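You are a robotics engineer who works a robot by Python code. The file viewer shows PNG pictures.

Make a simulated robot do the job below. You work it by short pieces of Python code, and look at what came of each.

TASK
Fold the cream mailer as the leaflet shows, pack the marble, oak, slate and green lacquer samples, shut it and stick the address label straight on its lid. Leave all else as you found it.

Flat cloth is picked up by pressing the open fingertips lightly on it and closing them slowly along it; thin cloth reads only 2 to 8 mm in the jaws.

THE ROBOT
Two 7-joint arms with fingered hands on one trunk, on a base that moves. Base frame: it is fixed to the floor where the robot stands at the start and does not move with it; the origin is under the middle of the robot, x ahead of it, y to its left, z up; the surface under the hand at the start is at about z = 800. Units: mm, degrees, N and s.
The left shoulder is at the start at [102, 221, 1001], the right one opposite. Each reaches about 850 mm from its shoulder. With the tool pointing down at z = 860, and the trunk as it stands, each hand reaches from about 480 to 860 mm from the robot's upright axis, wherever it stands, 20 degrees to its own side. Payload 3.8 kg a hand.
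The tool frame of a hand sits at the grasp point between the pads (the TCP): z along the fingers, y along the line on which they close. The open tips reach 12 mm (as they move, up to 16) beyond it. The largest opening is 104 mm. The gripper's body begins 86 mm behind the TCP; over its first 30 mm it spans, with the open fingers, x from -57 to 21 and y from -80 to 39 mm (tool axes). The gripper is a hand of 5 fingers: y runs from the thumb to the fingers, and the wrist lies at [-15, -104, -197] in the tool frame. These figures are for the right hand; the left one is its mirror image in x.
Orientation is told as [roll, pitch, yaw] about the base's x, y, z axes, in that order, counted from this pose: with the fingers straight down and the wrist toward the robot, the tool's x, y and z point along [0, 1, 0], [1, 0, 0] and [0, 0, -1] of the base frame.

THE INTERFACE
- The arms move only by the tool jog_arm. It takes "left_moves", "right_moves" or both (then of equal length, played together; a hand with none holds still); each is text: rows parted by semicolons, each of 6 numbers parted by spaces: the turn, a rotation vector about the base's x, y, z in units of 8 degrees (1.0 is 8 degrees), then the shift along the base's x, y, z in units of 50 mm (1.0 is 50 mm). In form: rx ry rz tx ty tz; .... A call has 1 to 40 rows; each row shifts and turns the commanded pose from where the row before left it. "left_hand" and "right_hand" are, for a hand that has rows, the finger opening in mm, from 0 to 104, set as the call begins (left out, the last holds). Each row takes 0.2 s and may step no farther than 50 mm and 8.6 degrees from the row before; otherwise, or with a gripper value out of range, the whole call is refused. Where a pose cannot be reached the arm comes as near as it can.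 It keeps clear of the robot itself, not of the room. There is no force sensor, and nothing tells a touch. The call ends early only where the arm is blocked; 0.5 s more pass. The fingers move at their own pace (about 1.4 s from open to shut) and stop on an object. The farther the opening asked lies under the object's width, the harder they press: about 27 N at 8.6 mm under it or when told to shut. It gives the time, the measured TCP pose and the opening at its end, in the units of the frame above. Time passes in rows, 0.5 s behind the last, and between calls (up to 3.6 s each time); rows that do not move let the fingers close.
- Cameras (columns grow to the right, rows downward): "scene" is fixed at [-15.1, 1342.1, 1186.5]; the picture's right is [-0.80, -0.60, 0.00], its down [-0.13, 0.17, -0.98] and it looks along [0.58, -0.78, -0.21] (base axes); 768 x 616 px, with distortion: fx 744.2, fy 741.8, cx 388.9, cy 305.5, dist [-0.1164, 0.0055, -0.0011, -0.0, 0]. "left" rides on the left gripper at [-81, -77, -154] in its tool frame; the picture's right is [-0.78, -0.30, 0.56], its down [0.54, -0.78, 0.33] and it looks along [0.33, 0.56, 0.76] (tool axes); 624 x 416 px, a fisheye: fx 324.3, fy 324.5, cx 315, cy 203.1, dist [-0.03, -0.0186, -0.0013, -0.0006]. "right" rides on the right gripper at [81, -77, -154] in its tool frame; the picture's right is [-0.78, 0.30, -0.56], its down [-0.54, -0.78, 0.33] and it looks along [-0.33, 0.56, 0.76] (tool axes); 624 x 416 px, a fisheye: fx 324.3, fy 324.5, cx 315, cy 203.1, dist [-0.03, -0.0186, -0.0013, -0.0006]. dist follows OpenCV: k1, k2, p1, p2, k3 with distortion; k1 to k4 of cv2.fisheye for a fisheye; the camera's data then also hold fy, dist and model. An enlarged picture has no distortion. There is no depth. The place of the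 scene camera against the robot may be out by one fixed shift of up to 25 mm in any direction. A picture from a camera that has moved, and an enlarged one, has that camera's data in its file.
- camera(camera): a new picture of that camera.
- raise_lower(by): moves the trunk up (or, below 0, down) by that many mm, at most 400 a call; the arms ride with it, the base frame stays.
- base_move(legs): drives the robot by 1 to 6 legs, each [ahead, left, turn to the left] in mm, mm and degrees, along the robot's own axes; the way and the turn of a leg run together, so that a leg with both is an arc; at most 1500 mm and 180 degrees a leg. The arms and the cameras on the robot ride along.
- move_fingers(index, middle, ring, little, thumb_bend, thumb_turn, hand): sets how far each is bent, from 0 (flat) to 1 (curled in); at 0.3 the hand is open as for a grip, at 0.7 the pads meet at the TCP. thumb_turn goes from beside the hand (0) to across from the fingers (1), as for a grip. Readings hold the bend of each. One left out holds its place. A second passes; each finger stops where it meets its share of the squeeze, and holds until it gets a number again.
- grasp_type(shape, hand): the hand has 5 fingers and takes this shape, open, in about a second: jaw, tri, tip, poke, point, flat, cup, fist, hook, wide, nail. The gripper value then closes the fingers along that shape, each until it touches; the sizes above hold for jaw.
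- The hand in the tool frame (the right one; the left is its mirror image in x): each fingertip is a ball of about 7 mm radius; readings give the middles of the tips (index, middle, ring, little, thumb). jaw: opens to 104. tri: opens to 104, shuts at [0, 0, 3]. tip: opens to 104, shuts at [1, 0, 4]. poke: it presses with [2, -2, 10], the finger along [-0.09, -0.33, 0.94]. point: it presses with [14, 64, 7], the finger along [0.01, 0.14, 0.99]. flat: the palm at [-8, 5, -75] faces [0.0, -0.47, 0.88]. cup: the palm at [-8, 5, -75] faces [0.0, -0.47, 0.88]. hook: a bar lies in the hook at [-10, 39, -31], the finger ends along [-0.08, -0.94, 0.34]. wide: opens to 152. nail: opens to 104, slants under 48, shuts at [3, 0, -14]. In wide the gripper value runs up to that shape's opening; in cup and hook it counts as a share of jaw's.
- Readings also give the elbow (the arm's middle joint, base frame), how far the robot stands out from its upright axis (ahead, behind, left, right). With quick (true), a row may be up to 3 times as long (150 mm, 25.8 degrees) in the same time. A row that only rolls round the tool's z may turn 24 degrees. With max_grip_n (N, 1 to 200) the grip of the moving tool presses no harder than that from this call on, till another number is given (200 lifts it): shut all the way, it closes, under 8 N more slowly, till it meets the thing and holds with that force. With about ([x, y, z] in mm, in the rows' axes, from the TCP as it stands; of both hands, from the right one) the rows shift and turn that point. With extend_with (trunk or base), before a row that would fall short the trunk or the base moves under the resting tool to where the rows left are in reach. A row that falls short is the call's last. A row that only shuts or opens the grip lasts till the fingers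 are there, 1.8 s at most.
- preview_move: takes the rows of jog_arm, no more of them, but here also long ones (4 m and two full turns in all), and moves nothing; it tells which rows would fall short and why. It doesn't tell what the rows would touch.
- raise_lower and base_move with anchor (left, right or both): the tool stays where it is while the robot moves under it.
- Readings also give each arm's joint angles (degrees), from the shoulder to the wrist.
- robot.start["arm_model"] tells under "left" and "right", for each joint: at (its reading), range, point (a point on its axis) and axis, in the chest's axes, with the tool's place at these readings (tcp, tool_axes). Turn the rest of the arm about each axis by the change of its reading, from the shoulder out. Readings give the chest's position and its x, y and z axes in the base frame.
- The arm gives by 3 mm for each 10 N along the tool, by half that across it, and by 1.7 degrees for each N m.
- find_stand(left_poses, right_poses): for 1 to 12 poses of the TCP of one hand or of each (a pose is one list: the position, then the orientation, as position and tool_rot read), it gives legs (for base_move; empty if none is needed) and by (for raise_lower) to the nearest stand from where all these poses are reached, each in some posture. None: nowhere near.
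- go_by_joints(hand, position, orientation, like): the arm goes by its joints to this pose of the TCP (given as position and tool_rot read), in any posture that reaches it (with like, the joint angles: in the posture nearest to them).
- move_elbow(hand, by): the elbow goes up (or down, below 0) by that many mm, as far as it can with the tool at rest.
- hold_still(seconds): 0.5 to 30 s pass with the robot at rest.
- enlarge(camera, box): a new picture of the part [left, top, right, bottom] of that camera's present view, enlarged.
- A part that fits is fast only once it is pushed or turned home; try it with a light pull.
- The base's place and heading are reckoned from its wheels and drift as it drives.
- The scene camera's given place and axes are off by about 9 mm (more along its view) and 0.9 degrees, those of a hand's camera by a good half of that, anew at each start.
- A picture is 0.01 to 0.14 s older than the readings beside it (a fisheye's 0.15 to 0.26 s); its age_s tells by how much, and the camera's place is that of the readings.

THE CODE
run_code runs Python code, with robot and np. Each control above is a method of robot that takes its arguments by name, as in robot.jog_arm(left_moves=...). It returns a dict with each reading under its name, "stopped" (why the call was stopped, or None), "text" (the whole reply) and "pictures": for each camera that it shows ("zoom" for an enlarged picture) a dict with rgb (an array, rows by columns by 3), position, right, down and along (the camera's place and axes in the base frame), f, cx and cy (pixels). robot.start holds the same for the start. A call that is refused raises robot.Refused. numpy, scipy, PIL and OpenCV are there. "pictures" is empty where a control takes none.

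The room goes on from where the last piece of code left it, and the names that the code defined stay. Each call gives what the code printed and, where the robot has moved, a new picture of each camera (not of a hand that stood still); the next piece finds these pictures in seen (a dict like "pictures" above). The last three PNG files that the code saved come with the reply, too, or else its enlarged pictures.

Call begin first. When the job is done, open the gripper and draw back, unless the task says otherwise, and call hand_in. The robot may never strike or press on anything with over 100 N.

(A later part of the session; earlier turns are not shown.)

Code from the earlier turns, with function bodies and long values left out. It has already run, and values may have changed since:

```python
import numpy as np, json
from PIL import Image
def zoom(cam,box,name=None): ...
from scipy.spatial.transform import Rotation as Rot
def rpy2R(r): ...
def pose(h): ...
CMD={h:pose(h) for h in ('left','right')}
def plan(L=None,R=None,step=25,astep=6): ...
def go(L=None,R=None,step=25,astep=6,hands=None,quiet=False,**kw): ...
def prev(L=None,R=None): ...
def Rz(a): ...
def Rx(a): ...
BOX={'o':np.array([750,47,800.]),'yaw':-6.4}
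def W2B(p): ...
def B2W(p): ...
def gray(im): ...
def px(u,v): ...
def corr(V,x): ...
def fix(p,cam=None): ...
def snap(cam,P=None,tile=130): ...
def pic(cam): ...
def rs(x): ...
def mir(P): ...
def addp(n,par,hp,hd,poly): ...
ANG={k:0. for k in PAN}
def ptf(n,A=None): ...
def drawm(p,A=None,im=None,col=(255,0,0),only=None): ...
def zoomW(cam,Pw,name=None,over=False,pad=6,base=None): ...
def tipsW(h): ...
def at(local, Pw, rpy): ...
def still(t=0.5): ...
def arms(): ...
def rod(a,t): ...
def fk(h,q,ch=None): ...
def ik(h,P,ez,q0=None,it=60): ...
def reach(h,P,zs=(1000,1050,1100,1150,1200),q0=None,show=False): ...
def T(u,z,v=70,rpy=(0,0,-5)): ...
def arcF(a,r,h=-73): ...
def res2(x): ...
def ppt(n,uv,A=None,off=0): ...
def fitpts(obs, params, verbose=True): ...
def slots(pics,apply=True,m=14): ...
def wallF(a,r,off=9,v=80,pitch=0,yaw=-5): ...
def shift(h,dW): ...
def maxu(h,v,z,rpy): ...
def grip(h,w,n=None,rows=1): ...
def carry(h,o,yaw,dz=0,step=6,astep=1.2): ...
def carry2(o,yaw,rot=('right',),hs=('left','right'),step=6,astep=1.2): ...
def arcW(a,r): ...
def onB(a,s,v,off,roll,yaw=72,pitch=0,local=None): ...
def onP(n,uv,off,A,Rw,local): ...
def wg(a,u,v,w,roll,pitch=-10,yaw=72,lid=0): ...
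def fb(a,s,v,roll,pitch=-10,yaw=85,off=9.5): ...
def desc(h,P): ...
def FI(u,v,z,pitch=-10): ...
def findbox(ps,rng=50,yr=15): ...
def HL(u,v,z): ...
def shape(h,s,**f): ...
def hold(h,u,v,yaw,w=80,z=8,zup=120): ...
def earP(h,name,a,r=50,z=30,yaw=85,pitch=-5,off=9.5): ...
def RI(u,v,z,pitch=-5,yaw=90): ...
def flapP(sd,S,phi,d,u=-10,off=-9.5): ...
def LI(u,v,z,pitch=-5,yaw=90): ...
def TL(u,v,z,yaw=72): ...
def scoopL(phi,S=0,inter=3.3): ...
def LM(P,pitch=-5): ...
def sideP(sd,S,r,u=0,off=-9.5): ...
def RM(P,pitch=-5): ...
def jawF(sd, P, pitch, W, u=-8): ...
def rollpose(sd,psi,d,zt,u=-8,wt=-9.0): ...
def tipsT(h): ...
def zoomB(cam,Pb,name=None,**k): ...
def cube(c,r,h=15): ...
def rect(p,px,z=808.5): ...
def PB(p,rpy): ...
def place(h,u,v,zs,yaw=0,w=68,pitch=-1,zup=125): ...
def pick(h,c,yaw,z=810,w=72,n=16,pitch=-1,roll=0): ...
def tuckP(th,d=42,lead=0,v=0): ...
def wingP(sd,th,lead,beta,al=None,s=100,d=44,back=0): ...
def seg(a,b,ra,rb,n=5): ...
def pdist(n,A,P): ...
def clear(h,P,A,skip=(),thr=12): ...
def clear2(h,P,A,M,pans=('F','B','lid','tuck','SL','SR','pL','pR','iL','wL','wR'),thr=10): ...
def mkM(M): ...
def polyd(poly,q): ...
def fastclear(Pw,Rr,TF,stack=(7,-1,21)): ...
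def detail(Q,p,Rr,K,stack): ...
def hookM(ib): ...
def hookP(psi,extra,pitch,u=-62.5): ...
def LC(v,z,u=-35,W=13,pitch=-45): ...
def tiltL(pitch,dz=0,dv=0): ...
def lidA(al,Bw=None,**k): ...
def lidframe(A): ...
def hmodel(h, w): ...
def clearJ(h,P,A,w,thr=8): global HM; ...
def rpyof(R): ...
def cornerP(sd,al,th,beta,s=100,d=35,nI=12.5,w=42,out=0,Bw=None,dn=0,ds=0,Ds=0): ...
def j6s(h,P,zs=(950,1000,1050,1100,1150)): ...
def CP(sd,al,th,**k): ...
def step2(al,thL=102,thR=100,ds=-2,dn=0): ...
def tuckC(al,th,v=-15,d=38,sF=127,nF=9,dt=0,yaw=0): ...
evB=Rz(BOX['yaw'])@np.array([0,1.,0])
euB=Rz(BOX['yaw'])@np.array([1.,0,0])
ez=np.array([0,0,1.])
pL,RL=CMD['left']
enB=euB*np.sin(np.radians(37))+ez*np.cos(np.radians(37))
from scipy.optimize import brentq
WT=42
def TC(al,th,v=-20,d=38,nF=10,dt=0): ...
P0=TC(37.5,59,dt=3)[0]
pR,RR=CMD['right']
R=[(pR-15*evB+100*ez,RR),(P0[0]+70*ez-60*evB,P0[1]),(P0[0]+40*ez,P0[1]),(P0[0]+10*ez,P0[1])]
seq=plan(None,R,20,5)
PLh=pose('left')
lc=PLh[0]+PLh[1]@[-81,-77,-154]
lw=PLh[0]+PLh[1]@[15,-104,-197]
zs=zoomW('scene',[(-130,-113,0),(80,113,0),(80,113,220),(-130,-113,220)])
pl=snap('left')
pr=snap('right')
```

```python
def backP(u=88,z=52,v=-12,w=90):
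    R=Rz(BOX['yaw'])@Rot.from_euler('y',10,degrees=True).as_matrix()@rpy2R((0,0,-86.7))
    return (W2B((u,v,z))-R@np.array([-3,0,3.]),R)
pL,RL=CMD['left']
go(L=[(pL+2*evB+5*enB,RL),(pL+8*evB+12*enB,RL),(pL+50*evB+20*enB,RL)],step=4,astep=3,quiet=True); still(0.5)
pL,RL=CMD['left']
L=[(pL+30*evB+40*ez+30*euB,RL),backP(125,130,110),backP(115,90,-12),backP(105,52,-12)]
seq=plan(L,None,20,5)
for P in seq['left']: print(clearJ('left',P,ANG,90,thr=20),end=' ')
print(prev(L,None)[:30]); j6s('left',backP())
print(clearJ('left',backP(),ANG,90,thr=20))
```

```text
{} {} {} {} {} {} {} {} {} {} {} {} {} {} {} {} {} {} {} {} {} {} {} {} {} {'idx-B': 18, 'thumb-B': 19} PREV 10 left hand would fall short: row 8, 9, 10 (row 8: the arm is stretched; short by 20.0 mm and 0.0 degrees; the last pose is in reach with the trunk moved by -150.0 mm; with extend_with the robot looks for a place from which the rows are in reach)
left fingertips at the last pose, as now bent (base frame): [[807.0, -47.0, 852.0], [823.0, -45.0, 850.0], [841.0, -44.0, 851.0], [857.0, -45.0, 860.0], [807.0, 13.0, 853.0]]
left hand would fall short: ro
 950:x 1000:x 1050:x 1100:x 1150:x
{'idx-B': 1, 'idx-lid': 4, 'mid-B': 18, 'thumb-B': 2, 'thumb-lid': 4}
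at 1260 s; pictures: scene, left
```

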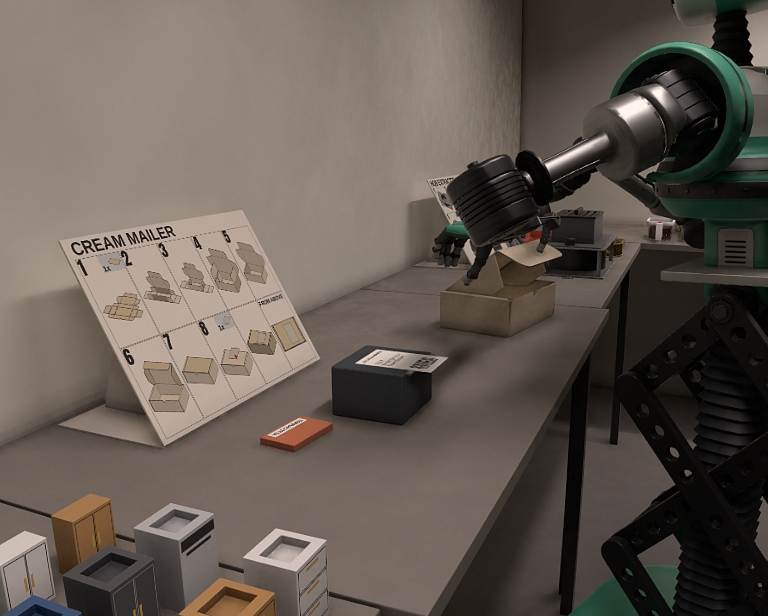

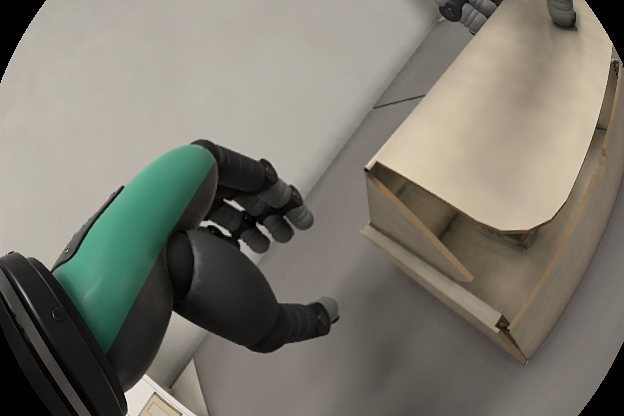

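```python
def backP(u=88,z=60,v=0,dl=0):
    R=Rz(BOX['yaw'])@Rot.from_euler('y',dl,degrees=True).as_matrix()@rpy2R((0,0,-86.7))
    return (W2B((u,v,z))-R@np.array([-3,0,3.]),R)
for dl in (0,-5):
    print(dl,clearJ('left',backP(dl=dl),ANG,90,thr=20)); j6s('left',backP(100,dl=dl)); j6s('left',backP(88,dl=dl))
L=[(pL+30*evB+40*ez+30*euB,RL),backP(110,130,110),backP(102,100,0),backP(100,60,0)]
seq=plan(L,None,20,5)
for P in seq['left']: print(clearJ('left',P,ANG,90,thr=20),end=' ')
print(prev(L,None)[:30])
c=backP()[0]+backP()[1]@[-81,-77,-154]; print(B2W(c))
```

```text
0 {'idx-B': 0, 'idx-lid': 0, 'mid-B': 17, 'mid-lid': 17, 'thumb-B': 0, 'thumb-lid': 0}
 950:x 1000:x 1050:q6=-77,j2/11 1100:q6=-63,j2/27 1150:q6=-50,j2/30
 950:x 1000:x 1050:q6=-79,j2/11 1100:q6=-60,j2/31 1150:q6=-48,j2/33
-5 {'idx-B': -1, 'idx-lid': -1, 'mid-B': 16, 'mid-lid': 16, 'thumb-B': -2, 'thumb-lid': -2}
 950:x 1000:x 1050:q6=-71,j2/19 1100:q6=-56,j2/32 1150:q6=-44,j2/34
 950:x 1000:x 1050:q6=-68,j2/26 1100:q6=-54,j2/35 1150:q6=-43,j2/37
{} {} {} {} {} {} {} {} {} {} {} {} {} {} {} {} {} {} {} {} {} {} {} {'idx-B': 16, 'idx-lid': 16, 'thumb-B': 17, 'thumb-lid': 17} {'idx-B': 14, 'idx-lid': 14, 'thumb-B': 14, 'thumb-lid': 14} {'idx-B': 12, 'idx-lid': 12, 'thumb-B': 12, 'thumb-lid': 12} PREV 9 every row is in reach
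left fingertips at the last pose, as now bent (base frame): [[801.0, -35.0, 860.0], [818.0, -33.0, 860.0], [835.0, -32.0, 864.0], [849.0, -34.0, 876.0], [802.0, 25.0, 861.0]]
every row is in reach
left fin
[  5.69690823  72.38232578 217.        ]
at 1260 s; pictures: scene
```

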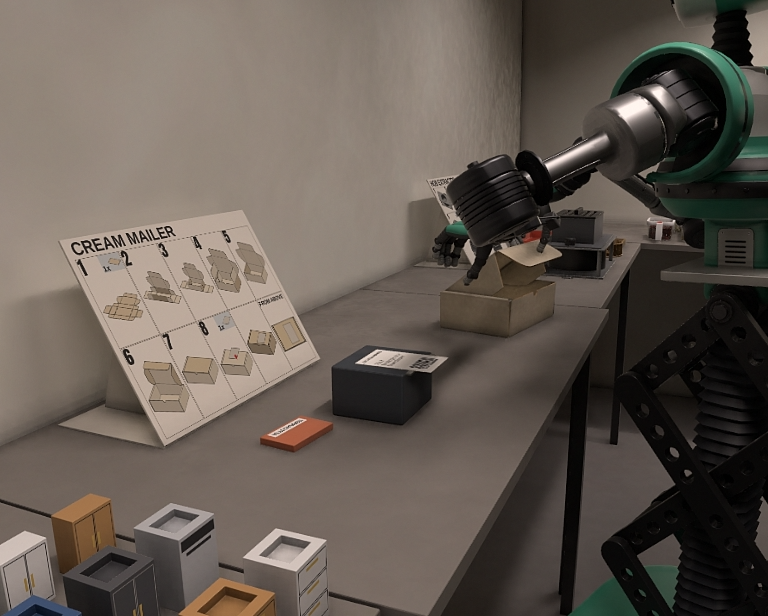

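```python
go(L,None,20,5,hands={'left':90}); still(0.8); arms()
print(np.round(tipsW('left'),1))
zs=zoomW('scene',[(-130,-113,0),(110,113,0),(110,113,220),(-130,-113,220)]); Image.fromarray(drawm(zs,only=['lid','tuck','wL','SL','F'])).save('c.png')
pl=snap('left'); pr=snap('right')
for p,f in ((pl,'a.png'),(pr,'b.png')):
    Image.fromarray(drawm(p,only=['lid','tuck','SL','SR','F'])).resize((936,624)).save(f)
```

```text
t=1266.1 stop=None
 l p=[803.0, -5.3, 864.0] rot=[0.1, 0.1, -84.9] w=90.3 err=[-3.4  0.2  1. ] aerr=[ 0.1 -0.1  0. ]
 r p=[650.8, -30.3, 966.7] rot=[-0.2, -4.0, 1.7] w=41.4 err=[0.4 0.2 0.2] aerr=[-0.2 -0.2 -0.1]
left elbow [549.5, 292.3, 1134.8] q [75.8, 8.3, -84.6, 43.1, 105.9, -53.9, -55.7]
right elbow [355.7, -286.3, 1014.4] q [35.5, 33.1, -43.8, 127.4, 19.4, -92.5, 46.9]
[[ 96.7 -51.5  60.5]
 [113.7 -50.5  59.8]
 [130.7 -50.9  64.3]
 [144.8 -45.5  78.9]
 [ 96.7  53.3  60.7]]
at 1267 s; pictures: scene, left, c.png, a.png, b.png
```

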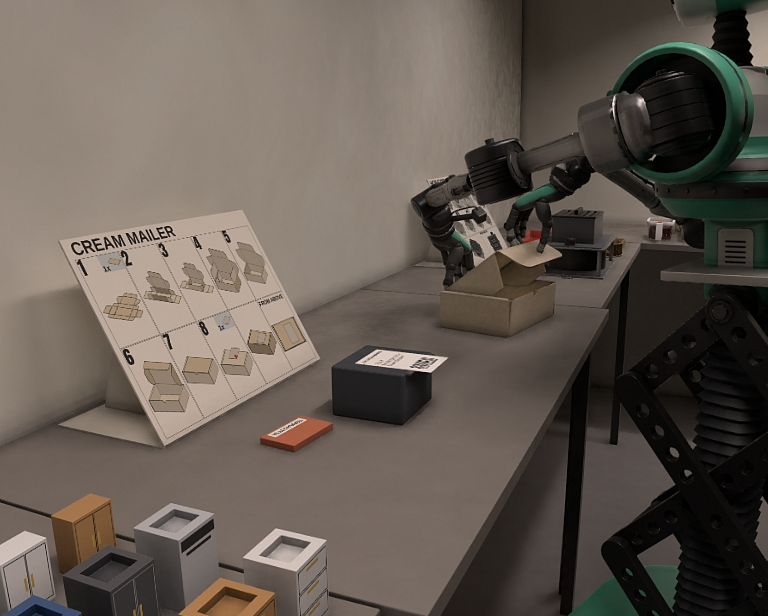

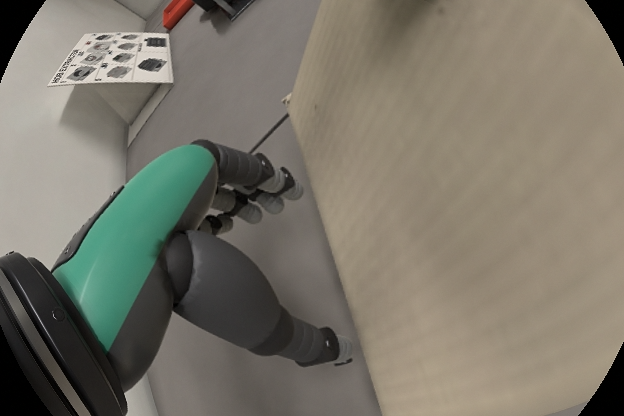

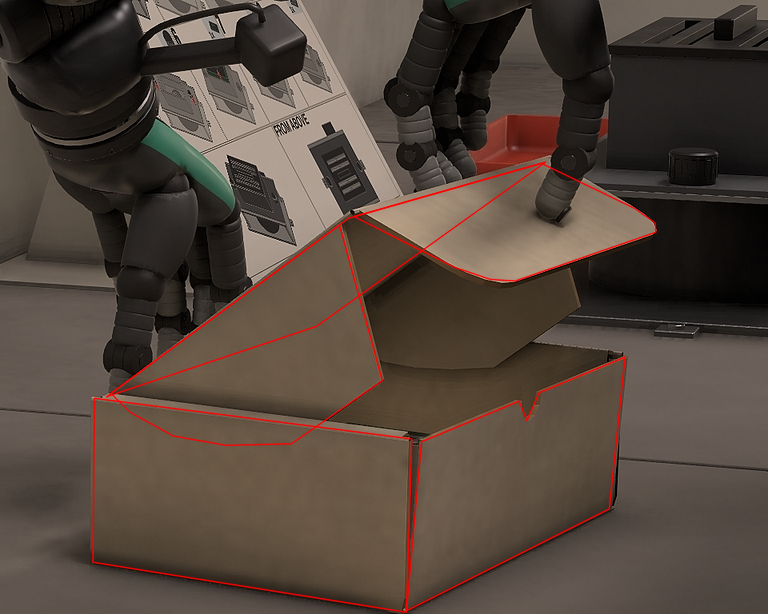

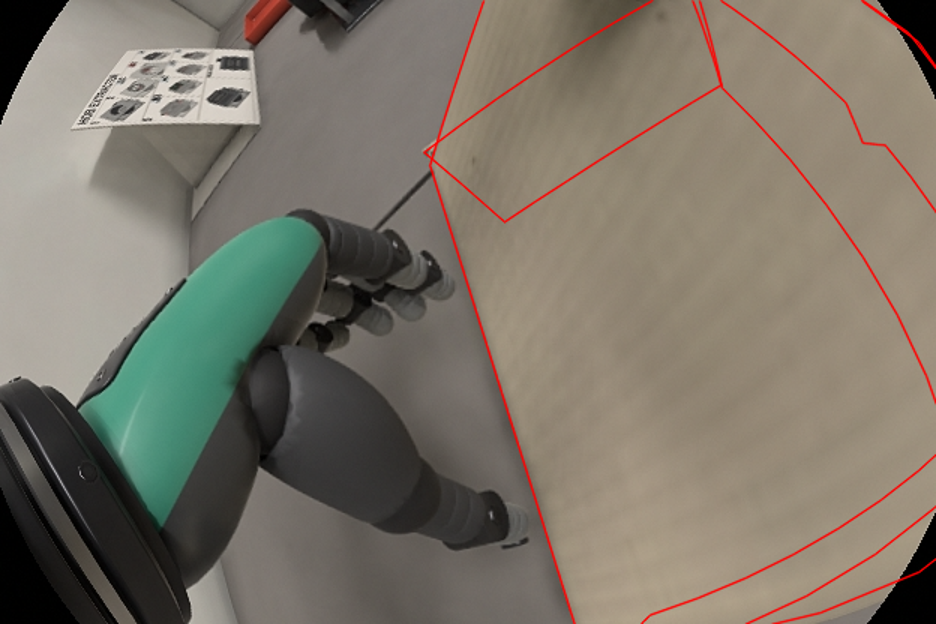

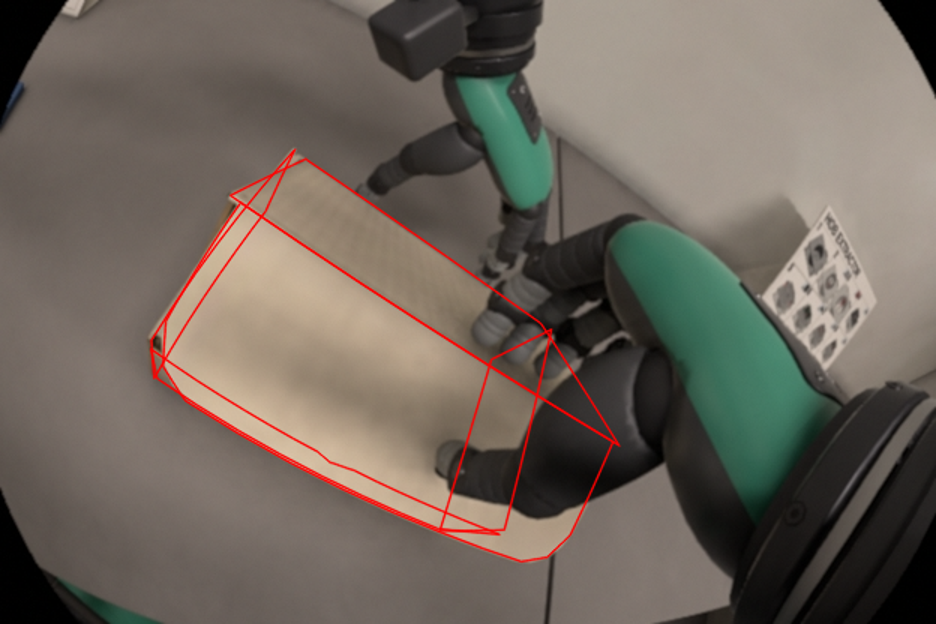

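```python
go(backP(90.5),None,3,3,quiet=True); still(0.5); print(np.round(tipsW('left')[[0,4]],1))
ths=np.arange(62,102.1,4)
R=[TC(np.interp(t,[59,102],[36.5,34.5]),t,nF=10.5)[0] for t in ths]
go(None,R,3,2); still(0.8); arms()
print(np.round(tipsW('right'),1))
A=lidA(34.5,ANG['B'],tuck=102)
zs=zoomW('scene',[(-130,-113,0),(110,113,0),(110,113,220),(-130,-113,220)]); Image.fromarray(drawm(zs,A,only=['lid','tuck','SL','F'])).save('c.png')
pr=snap('right'); Image.fromarray(drawm(pr,A,only=['lid','tuck','SL','SR','F'])).resize((936,624)).save('b.png')
```

```text
[[ 88.2 -51.   60.2]
 [ 88.2  53.8  60.4]]
t=1272.5 stop=None
 l p=[793.7, -5.1, 865.1] rot=[0.2, 0.1, -84.8] w=90.3 err=[-3.2  0.7  2.1] aerr=[ 0.1 -0.2  0.1]
 r p=[658.3, -30.0, 946.8] rot=[-0.2, -25.6, 1.8] w=43.3 err=[-1.5  0.3  1.7] aerr=[-0.2  0.3 -0.1]
left elbow [552.1, 303.4, 1136.8] q [77.0, 10.8, -88.0, 48.3, 107.3, -51.8, -52.8]
right elbow [297.2, -315.5, 1006.6] q [23.4, 41.3, -49.9, 132.7, -9.0, -70.8, 58.3]
[[-17.6 -15.2 155.9]
 [-18.7 -30.9 155.3]
 [-18.9 -47.8 159.6]
 [-23.3 -63.2 172.3]
 [-70.2 -19.9 132.1]]
at 1273 s; pictures: scene, right, left, c.png, b.png
```

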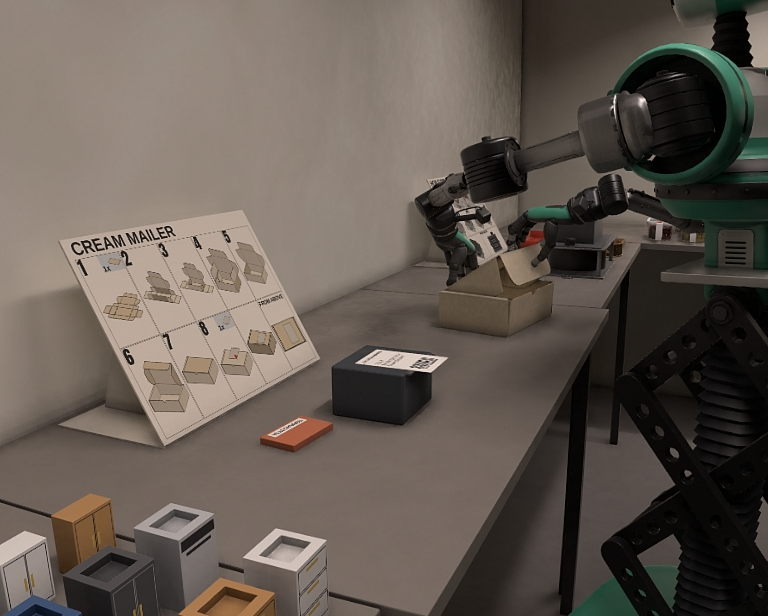

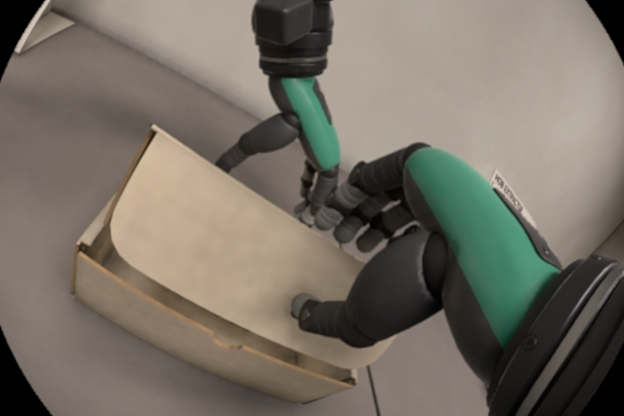

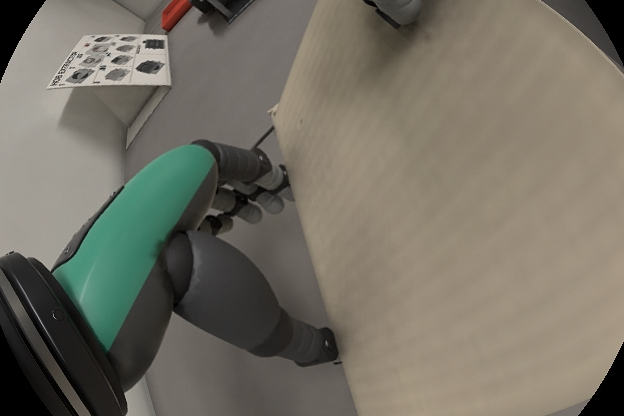

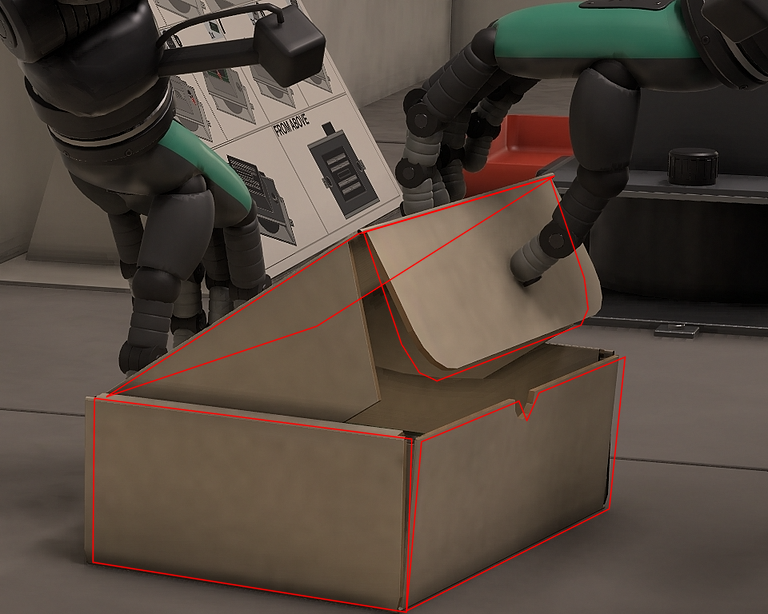

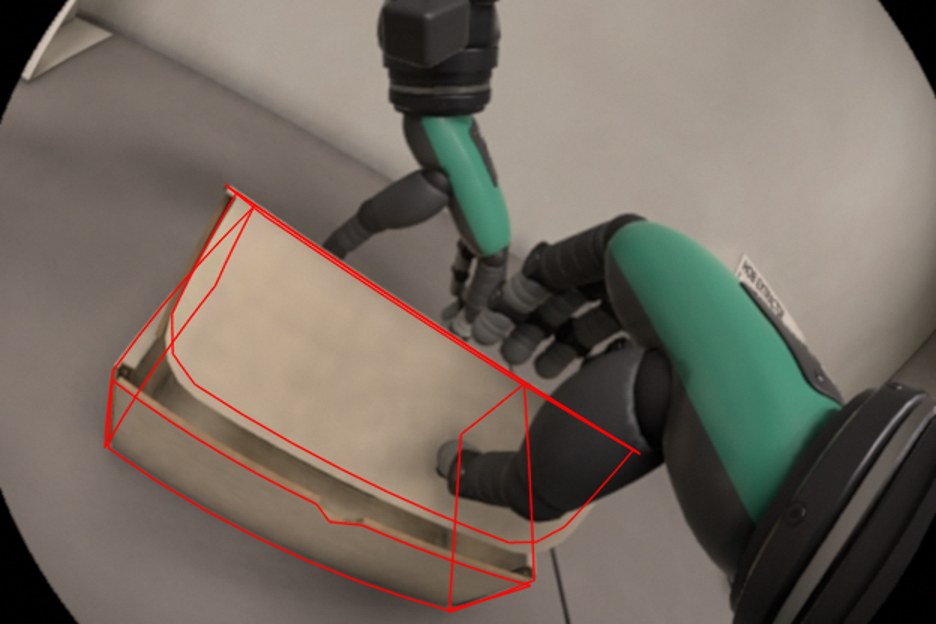

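```python
zr=zoomW('right',[(-85,-113,60),(-85,113,60),(-48,103,160),(-80,113,0),(-80,-113,0)],'a.png'); 
oS=[(zs,(403,611),'SL',(-78,113),-1.5),(zs,(86,562),'SL',(78,113),-1.5),(zs,(87,398),'SL',(78,189),-1.5),(zs,(416,439),'F',(-152,111)),(zs,(619,357),'F',(-152,-111)),(zs,(360,232),'lid',(301.5,103)),(zs,(551,175),'lid',(301.5,-103)),(zs,(458,369),'tuck',(372,78)),(zs,(596,316),'tuck',(372,-78))]
oR=[(pr,(152,127),'lid',(301.5,103)),(pr,(76,245),'SL',(-78,189),-1.5),(pr,(79,251),'F',(-152,111)),(pr,(71,293),'SL',(-78,113),-1.5),(pr,(353,387),'F',(-152,-111))]
ANG.update(lid=56,tuck=92)
fitpts(oS+oR,['lid','F','tuck','pose']); print(BOX,'alpha',180-ANG['B']-ANG['lid'])
Image.fromarray(drawm(zr,only=['lid','tuck','SL','SR','F'])).save('b.png')
def tipr(A): 
    t=ppt('tuck',(372,0),A,-1.5); O=ppt('lid',(152,0),A); f=ppt('F',(-152,0),A,1.5); return np.round([np.linalg.norm(t-O),np.linalg.norm(f-O)],1),np.round(t,1),np.round(f,1)
for th in (92,98,102,106): print(th,tipr(dict(ANG,tuck=th)))
```

```text
{'lid': 56.3, 'F': 86.9, 'tuck': 92.1} pose [ 2.6 -1.1  0.2] res [0.7 0.8 0.9 0.4 0.9 2.1 0.9 1.2 1.1 1.5 0.7 0.6 2.4 1. ]
{'o': array([706.08851707,  -9.93043798, 800.        ]), 'yaw': np.float64(2.014696794636326)} alpha 34.15947708384165
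92 (array([164.4, 157.2]), array([-84.8,   0. , 101.6]), array([-79.5,   0. ,  76.5]))
98 (array([157.6, 157.2]), array([-78.5,   0. ,  97.8]), array([-79.5,   0. ,  76.5]))
102 (array([152.9, 157.2]), array([-74. ,   0. ,  95.7]), array([-79.5,   0. ,  76.5]))
106 (array([148.1, 157.2]), array([-69.5,   0. ,  93.9]), array([-79.5,   0. ,  76.5]))
at 1273 s; pictures: a.png, b.png
```

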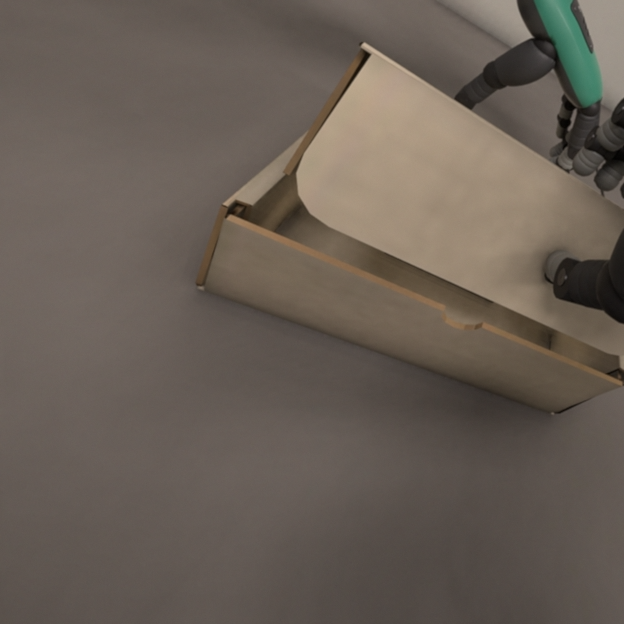

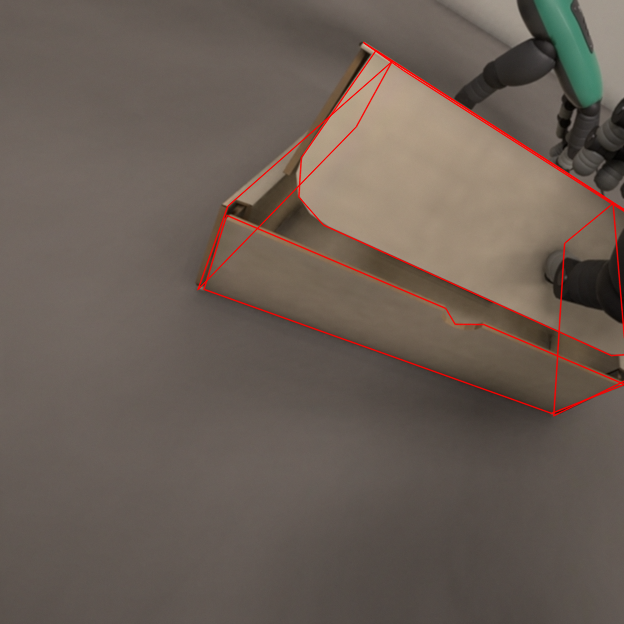

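```python
R=[TC(34.3,t,nF=10.5)[0] for t in (101,104,107,109.5)]+[TC(a,109.5,nF=10.5)[0] for a in (33,31.5,30.5)]
go(None,R,3,2); still(0.8)
A=lidA(30.5,ANG['B'],tuck=103)
zs=zoomW('scene',[(-110,-113,0),(0,113,0),(0,113,170),(-110,-113,170)]); Image.fromarray(drawm(zs,A,only=['lid','tuck','SL','F'])).save('c.png'); Image.fromarray(zs['rgb']).save('a.png')
zr=zoomW('right',[(-85,0,60),(-85,113,60),(-48,103,160)]); Image.fromarray(drawm(zr,A,only=['lid','tuck','SL','SR','F'])).save('b.png')
```

```text
t=1275.4 stop=None
 l p=[793.5, -5.3, 865.2] rot=[0.2, 0.1, -84.7] w=89.5 err=[-3.4  0.5  2.2] aerr=[ 0.1 -0.2  0.2]
 r p=[663.1, -29.2, 937.0] rot=[0.0, -29.2, 2.0] w=42.7 err=[0.4 2.3 3.2] aerr=[-0.   0.2 -0. ]
at 1276 s; pictures: scene, right, c.png, a.png, b.png
```

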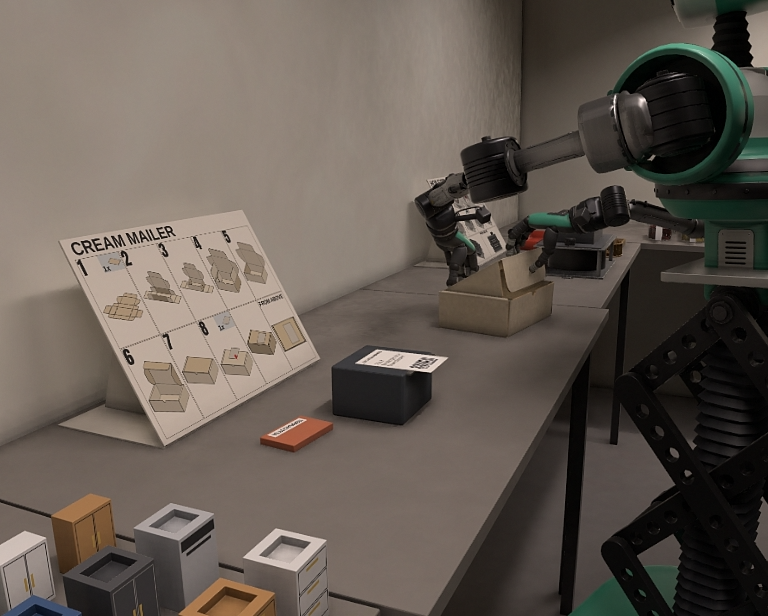

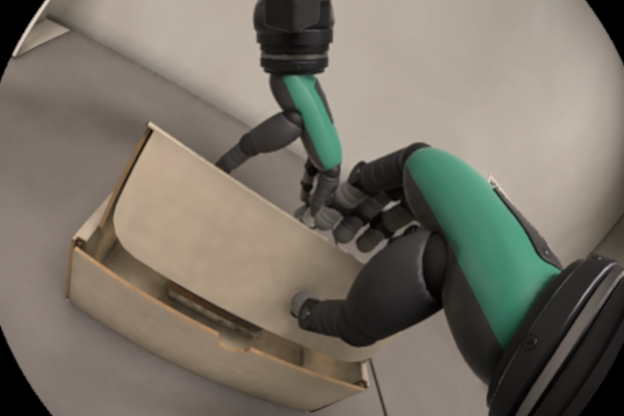

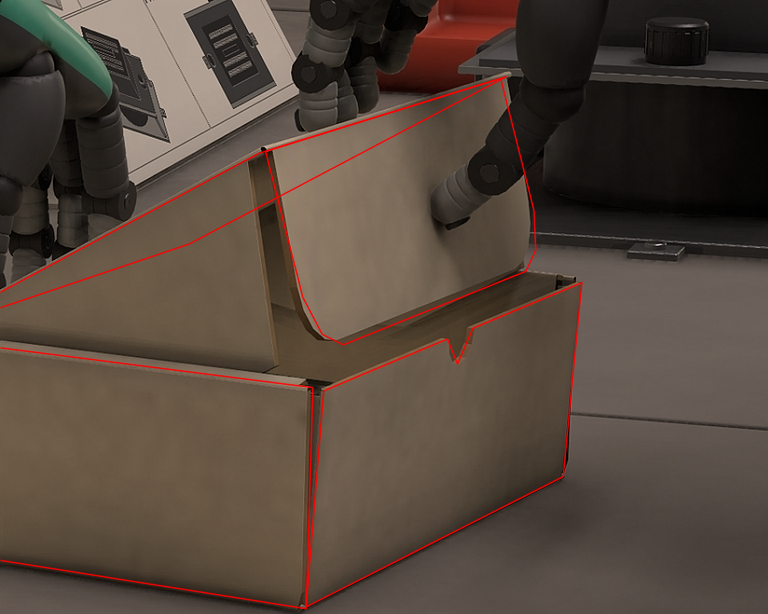

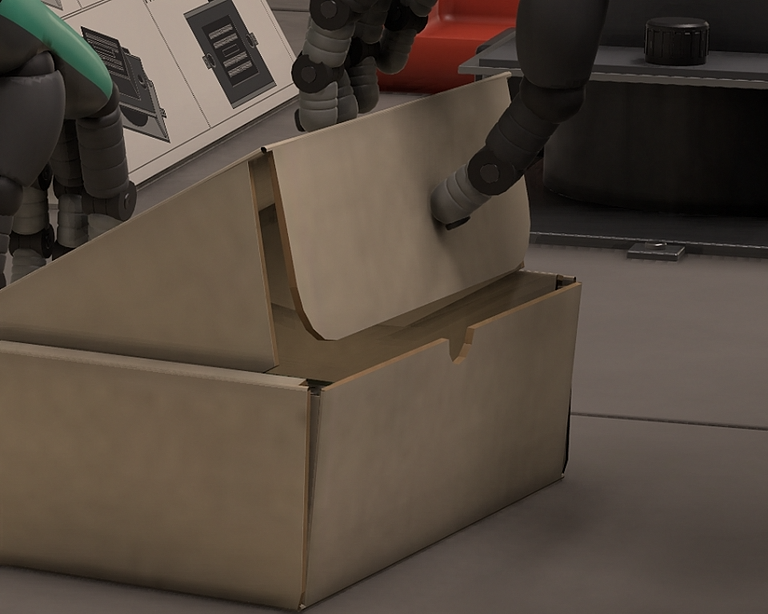

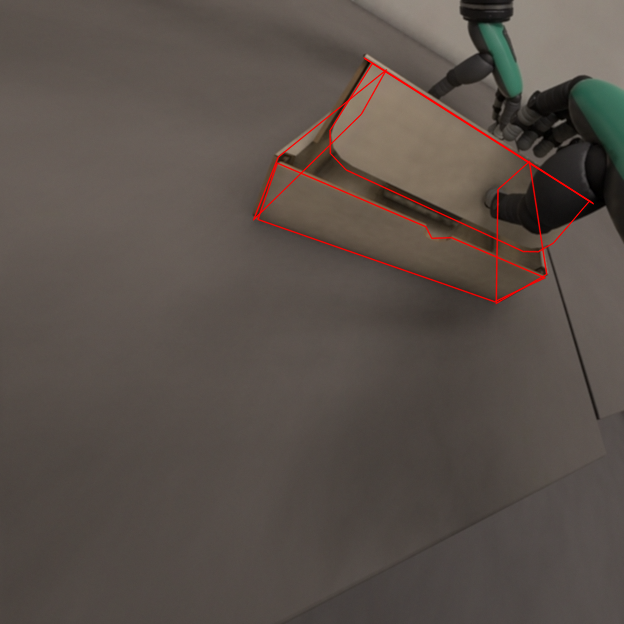

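```python
R=[TC(a,np.interp(a,[20,26,30],[103,108,109]),nF=10.5)[0] for a in np.arange(29,19.9,-1.5)]
go(None,R,3,2); still(0.8); arms()
print(np.round(tipsW('right'),1))
A=lidA(20.5,ANG['B'],tuck=99)
zs=zoomW('scene',[(-110,-113,0),(0,113,0),(0,113,170),(-110,-113,170)]); Image.fromarray(drawm(zs,A,only=['lid','tuck','SL','F'])).save('c.png'); Image.fromarray(zs['rgb']).save('a.png')
```

```text
t=1279.5 stop=None
 l p=[793.7, -5.2, 864.9] rot=[0.2, 0.1, -84.8] w=89.4 err=[-3.2  0.6  1.9] aerr=[ 0.1 -0.2  0.1]
 r p=[650.5, -29.6, 912.2] rot=[-0.1, -40.0, 1.8] w=43.4 err=[0.6 2.3 0.1] aerr=[-0.1  0.4 -0.3]
left elbow [550.8, 305.2, 1137.0] q [76.9, 10.7, -88.0, 48.2, 107.3, -51.7, -52.8]
right elbow [248.4, -315.4, 996.0] q [11.4, 43.7, -53.7, 128.4, -40.7, -56.6, 76.0]
[[-31.7 -13.1 128. ]
 [-32.7 -28.8 127.1]
 [-33.9 -45.6 131.2]
 [-41.4 -61.  142.4]
 [-77.2 -17.8  90.8]]
at 1280 s; pictures: scene, right, c.png, a.png
```

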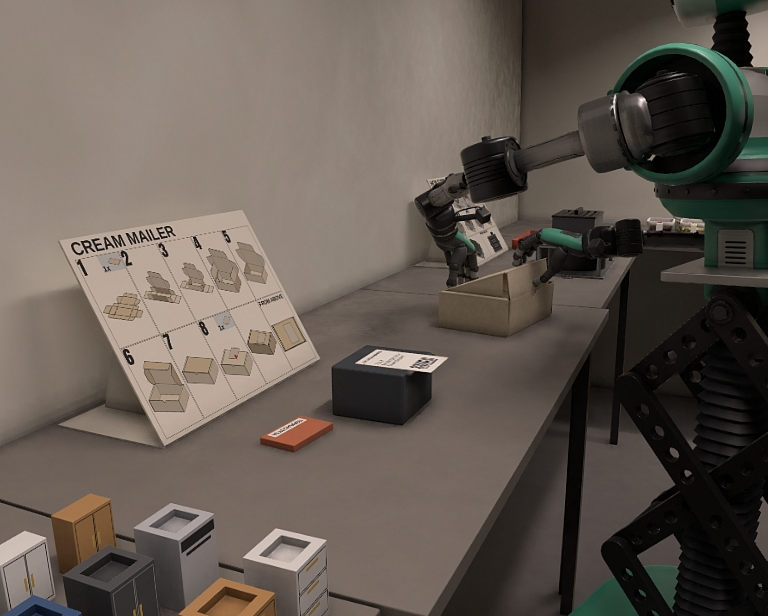

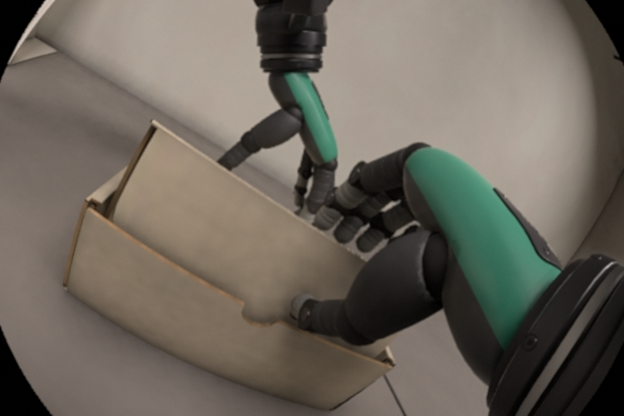

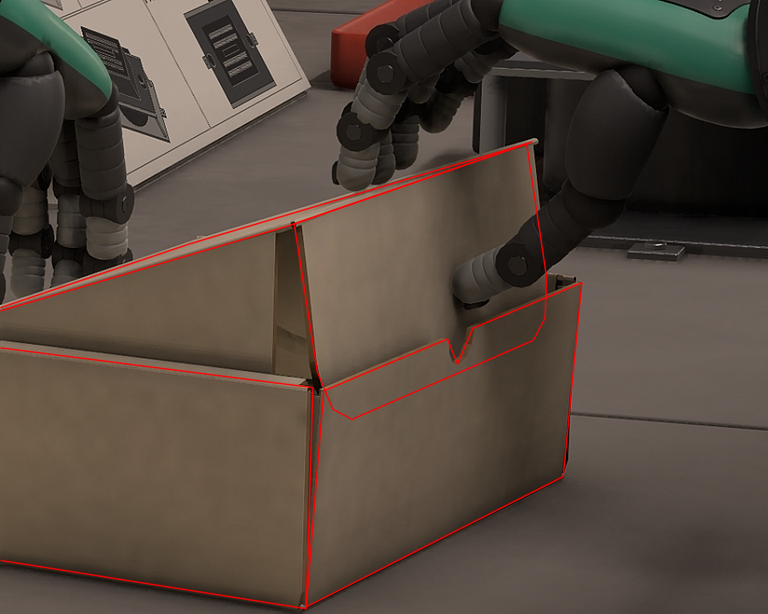

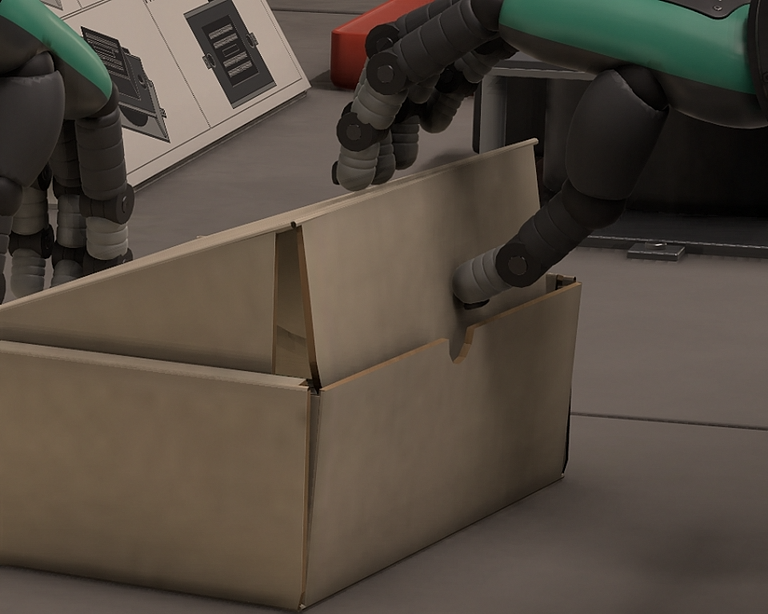

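```python
def pressP(al,p,s=122,v=-20,nF=9,w=WT):
    A=lidA(al,ANG['B']); O,es,ev,en=lidframe(A)
    return at((0,7+w/2,4),O+s*es+nF*en+v*ev,(0,p,0))
R=[pressP(20,p,120,nF=10.5) for p in (-35,-25,-15,-8)]
go(None,R,3,3,quiet=True); still(0.5)
R=[pressP(a,-8+(20-a)*0.25,120+(20-a)*0.3) for a in np.arange(18,1.9,-2)]
go(None,R,3,3); still(0.8)
print(np.round(tipsW('right'),1))
A=lidA(2,ANG['B'],tuck=90)
zs=zoomW('scene',[(-110,-113,0),(80,113,0),(80,113,120),(-110,-113,120)]); Image.fromarray(drawm(zs,A,only=['lid','SL','F'])).save('c.png'); Image.fromarray(zs['rgb']).save('a.png')
```

```text
t=1287.8 stop=None
 l p=[795.4, -5.5, 866.4] rot=[0.2, 0.1, -84.8] w=88.9 err=[-1.5  0.3  3.4] aerr=[ 0.1 -0.2  0.1]
 r p=[632.4, -30.3, 892.9] rot=[0.1, -3.6, 2.1] w=43.2 err=[1.1 2.3 0.7] aerr=[ 0.1 -0.1  0.1]
[[ -46.2  -11.9   90.8]
 [ -46.8  -28.8   90.6]
 [ -45.3  -45.7   94.6]
 [ -44.6  -61.1  107.9]
 [-104.2  -18.    87.8]]
at 1289 s; pictures: scene, right, c.png, a.png
```

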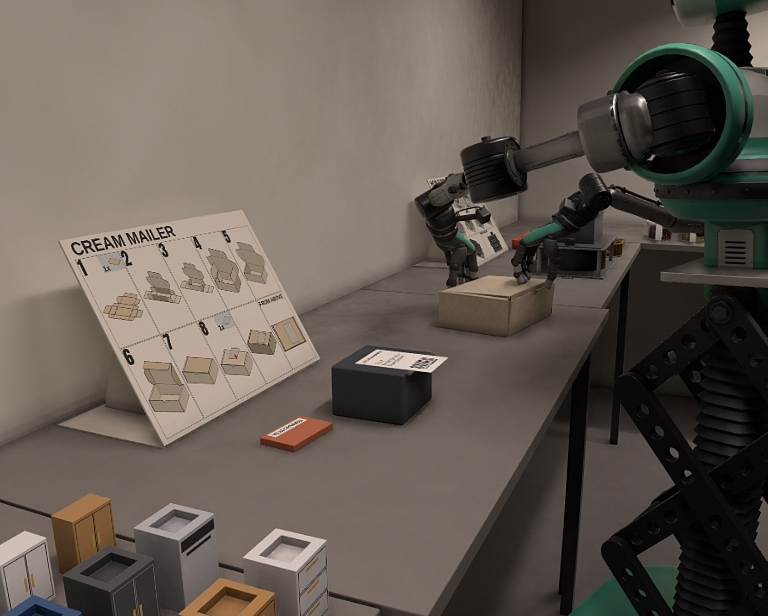

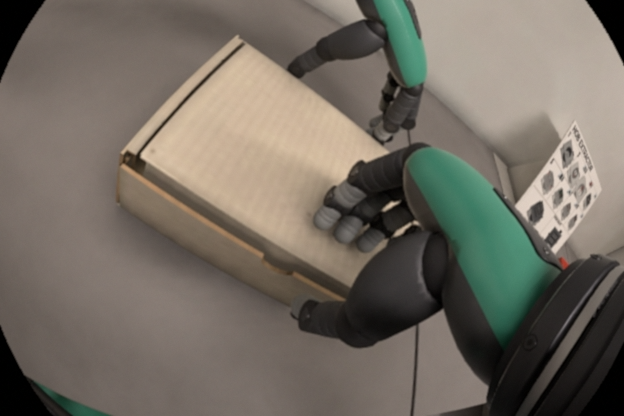

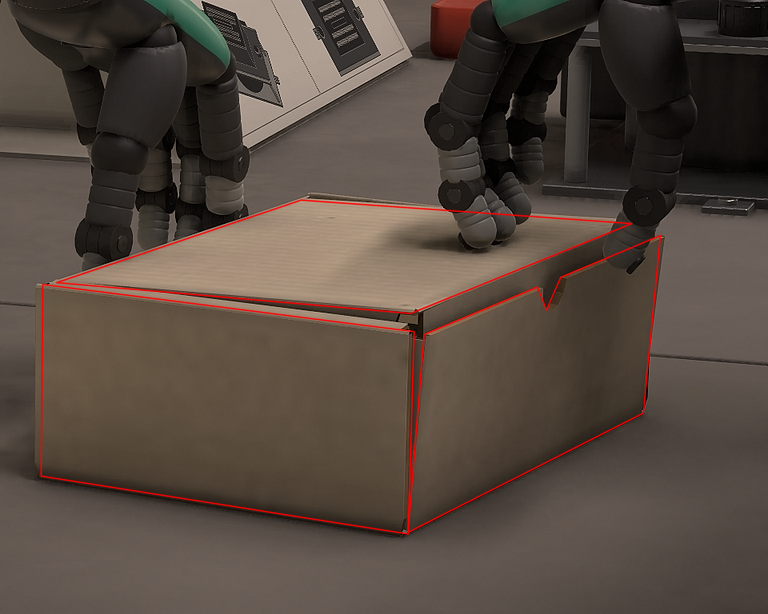

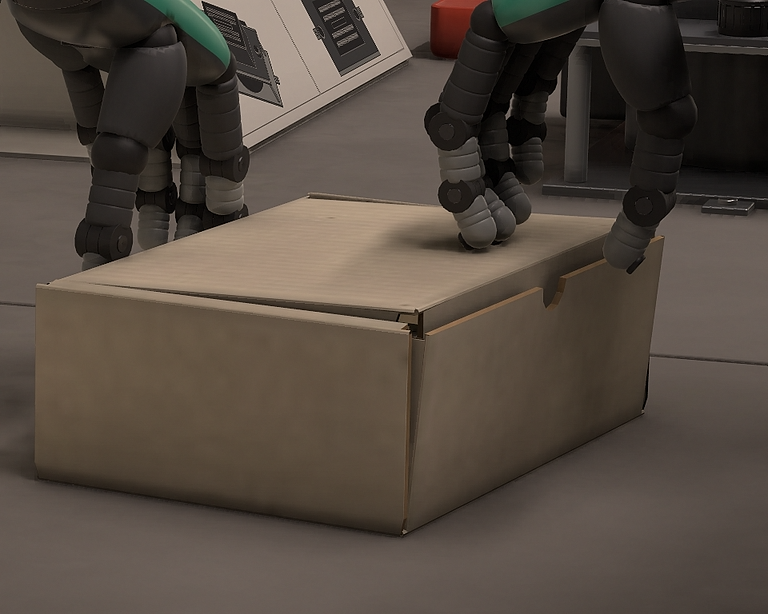

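```python
R=[pressP(a,-3.5,125.5) for a in (1,0,-1,-1.7)]
go(None,R,2,3); still(0.8)
print(np.round(tipsW('right')[:2],1))
zs=zoomW('scene',[(-110,-113,0),(80,113,0),(80,113,120),(-110,-113,120)]); Image.fromarray(zs['rgb']).save('a.png')
go(backP(97),None,3,3,quiet=True)
p,R_=CMD['right']
go(None,[(p+4*ez,R_),(p+8*ez,R_),(p+12*ez,R_),(p+25*ez,R_),(p+60*ez,R_)],10,3); still(2.0)
zs=zoomW('scene',[(-110,-113,0),(80,113,0),(80,113,120),(-110,-113,120)]); Image.fromarray(zs['rgb']).save('b.png')
```

```text
t=1290.4 stop=None
 l p=[795.4, -5.6, 866.6] rot=[0.2, 0.1, -84.8] w=90.9 err=[-1.5  0.2  3.6] aerr=[ 0.1 -0.2  0.1]
 r p=[630.8, -30.7, 884.9] rot=[0.2, -3.6, 2.1] w=43.8 err=[0.2 1.9 0.8] aerr=[ 0.2 -0.1  0.1]
[[-46.6 -11.2  82.5]
 [-47.3 -28.2  84. ]]
t=1294.4 stop=None
 l p=[803.7, -5.0, 863.5] rot=[0.2, 0.1, -84.8] w=90.2 err=[-2.3  1.2  0.5] aerr=[ 0.1 -0.2 -0.1]
 r p=[630.8, -31.5, 944.7] rot=[0.3, -3.5, 2.0] w=44.0 err=[0.2 1.1 0.6] aerr=[0.3 0.  0. ]
at 1296 s; pictures: scene, right, left, a.png, b.png
```

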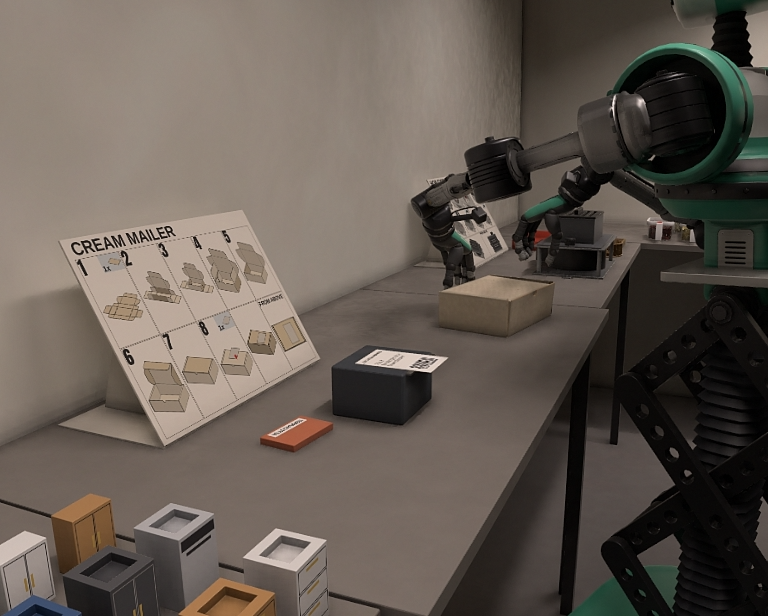

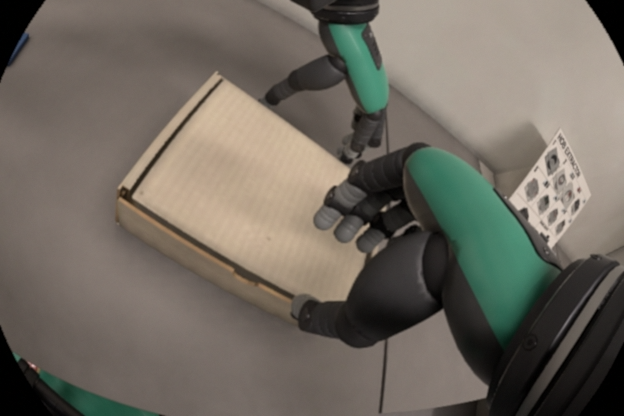

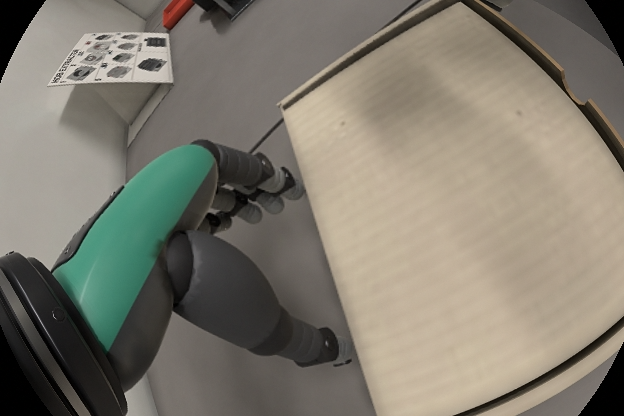

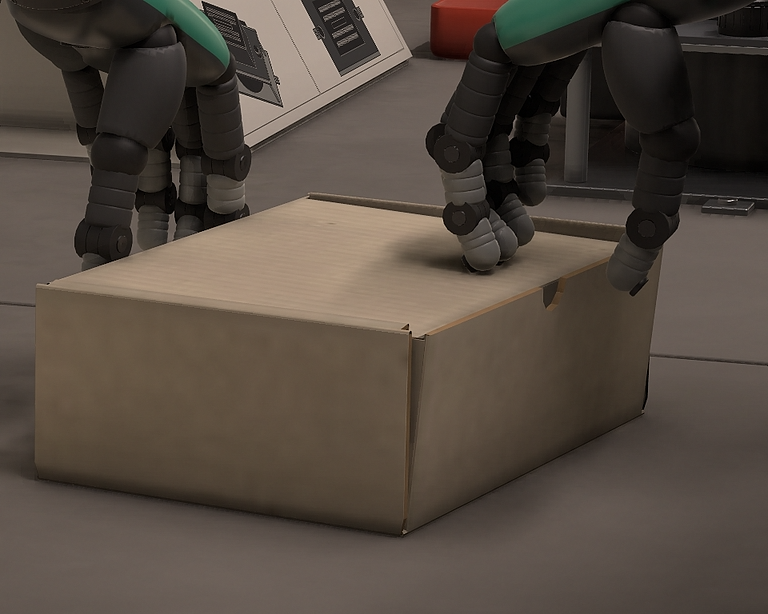

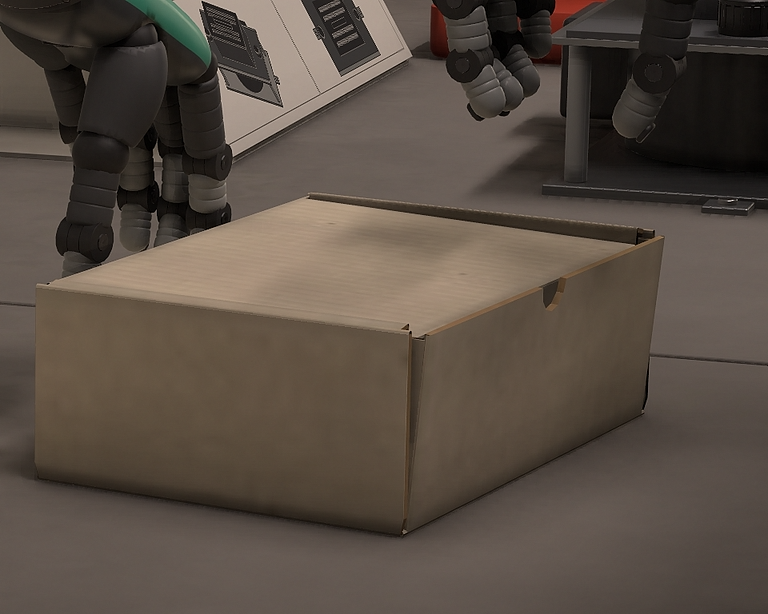

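```python
ANG.update(lid=180-ANG['B']+1.5,tuck=88,wL=90,wR=90)
pL,RL=CMD['left']; pR,RR=CMD['right']
go([(pL+70*ez,RL),(pL+130*ez+[-80,200,0],RL)],[(pR+30*ez,RR),(pR+60*ez+[0,-150,0],RR)],20,5); still(1.0); arms()
z=zoom('scene',[205,285,325,381]); Image.fromarray(z['rgb']).save('a.png')
z=zoom('scene',[325,325,455,429]); Image.fromarray(z['rgb']).save('b.png')
```

```text
t=1300.2 stop=None
 l p=[720.9, 193.3, 993.8] rot=[0.2, 0.1, -84.8] w=90.2 err=[-5.1 -0.5  0.8] aerr=[ 0.1 -0.2 -0.1]
 r p=[629.1, -179.2, 1004.1] rot=[0.2, -3.5, 2.1] w=44.0 err=[-1.5  3.4  0. ] aerr=[0.2 0.  0.1]
left elbow [481.0, 514.9, 1199.1] q [85.1, 56.5, -83.9, 96.6, 110.1, -61.2, -45.1]
right elbow [266.8, -385.2, 1086.4] q [20.9, 60.3, -16.3, 133.1, 45.5, -78.6, 37.4]
at 1301 s; pictures: scene, right, left, a.png, b.png
```

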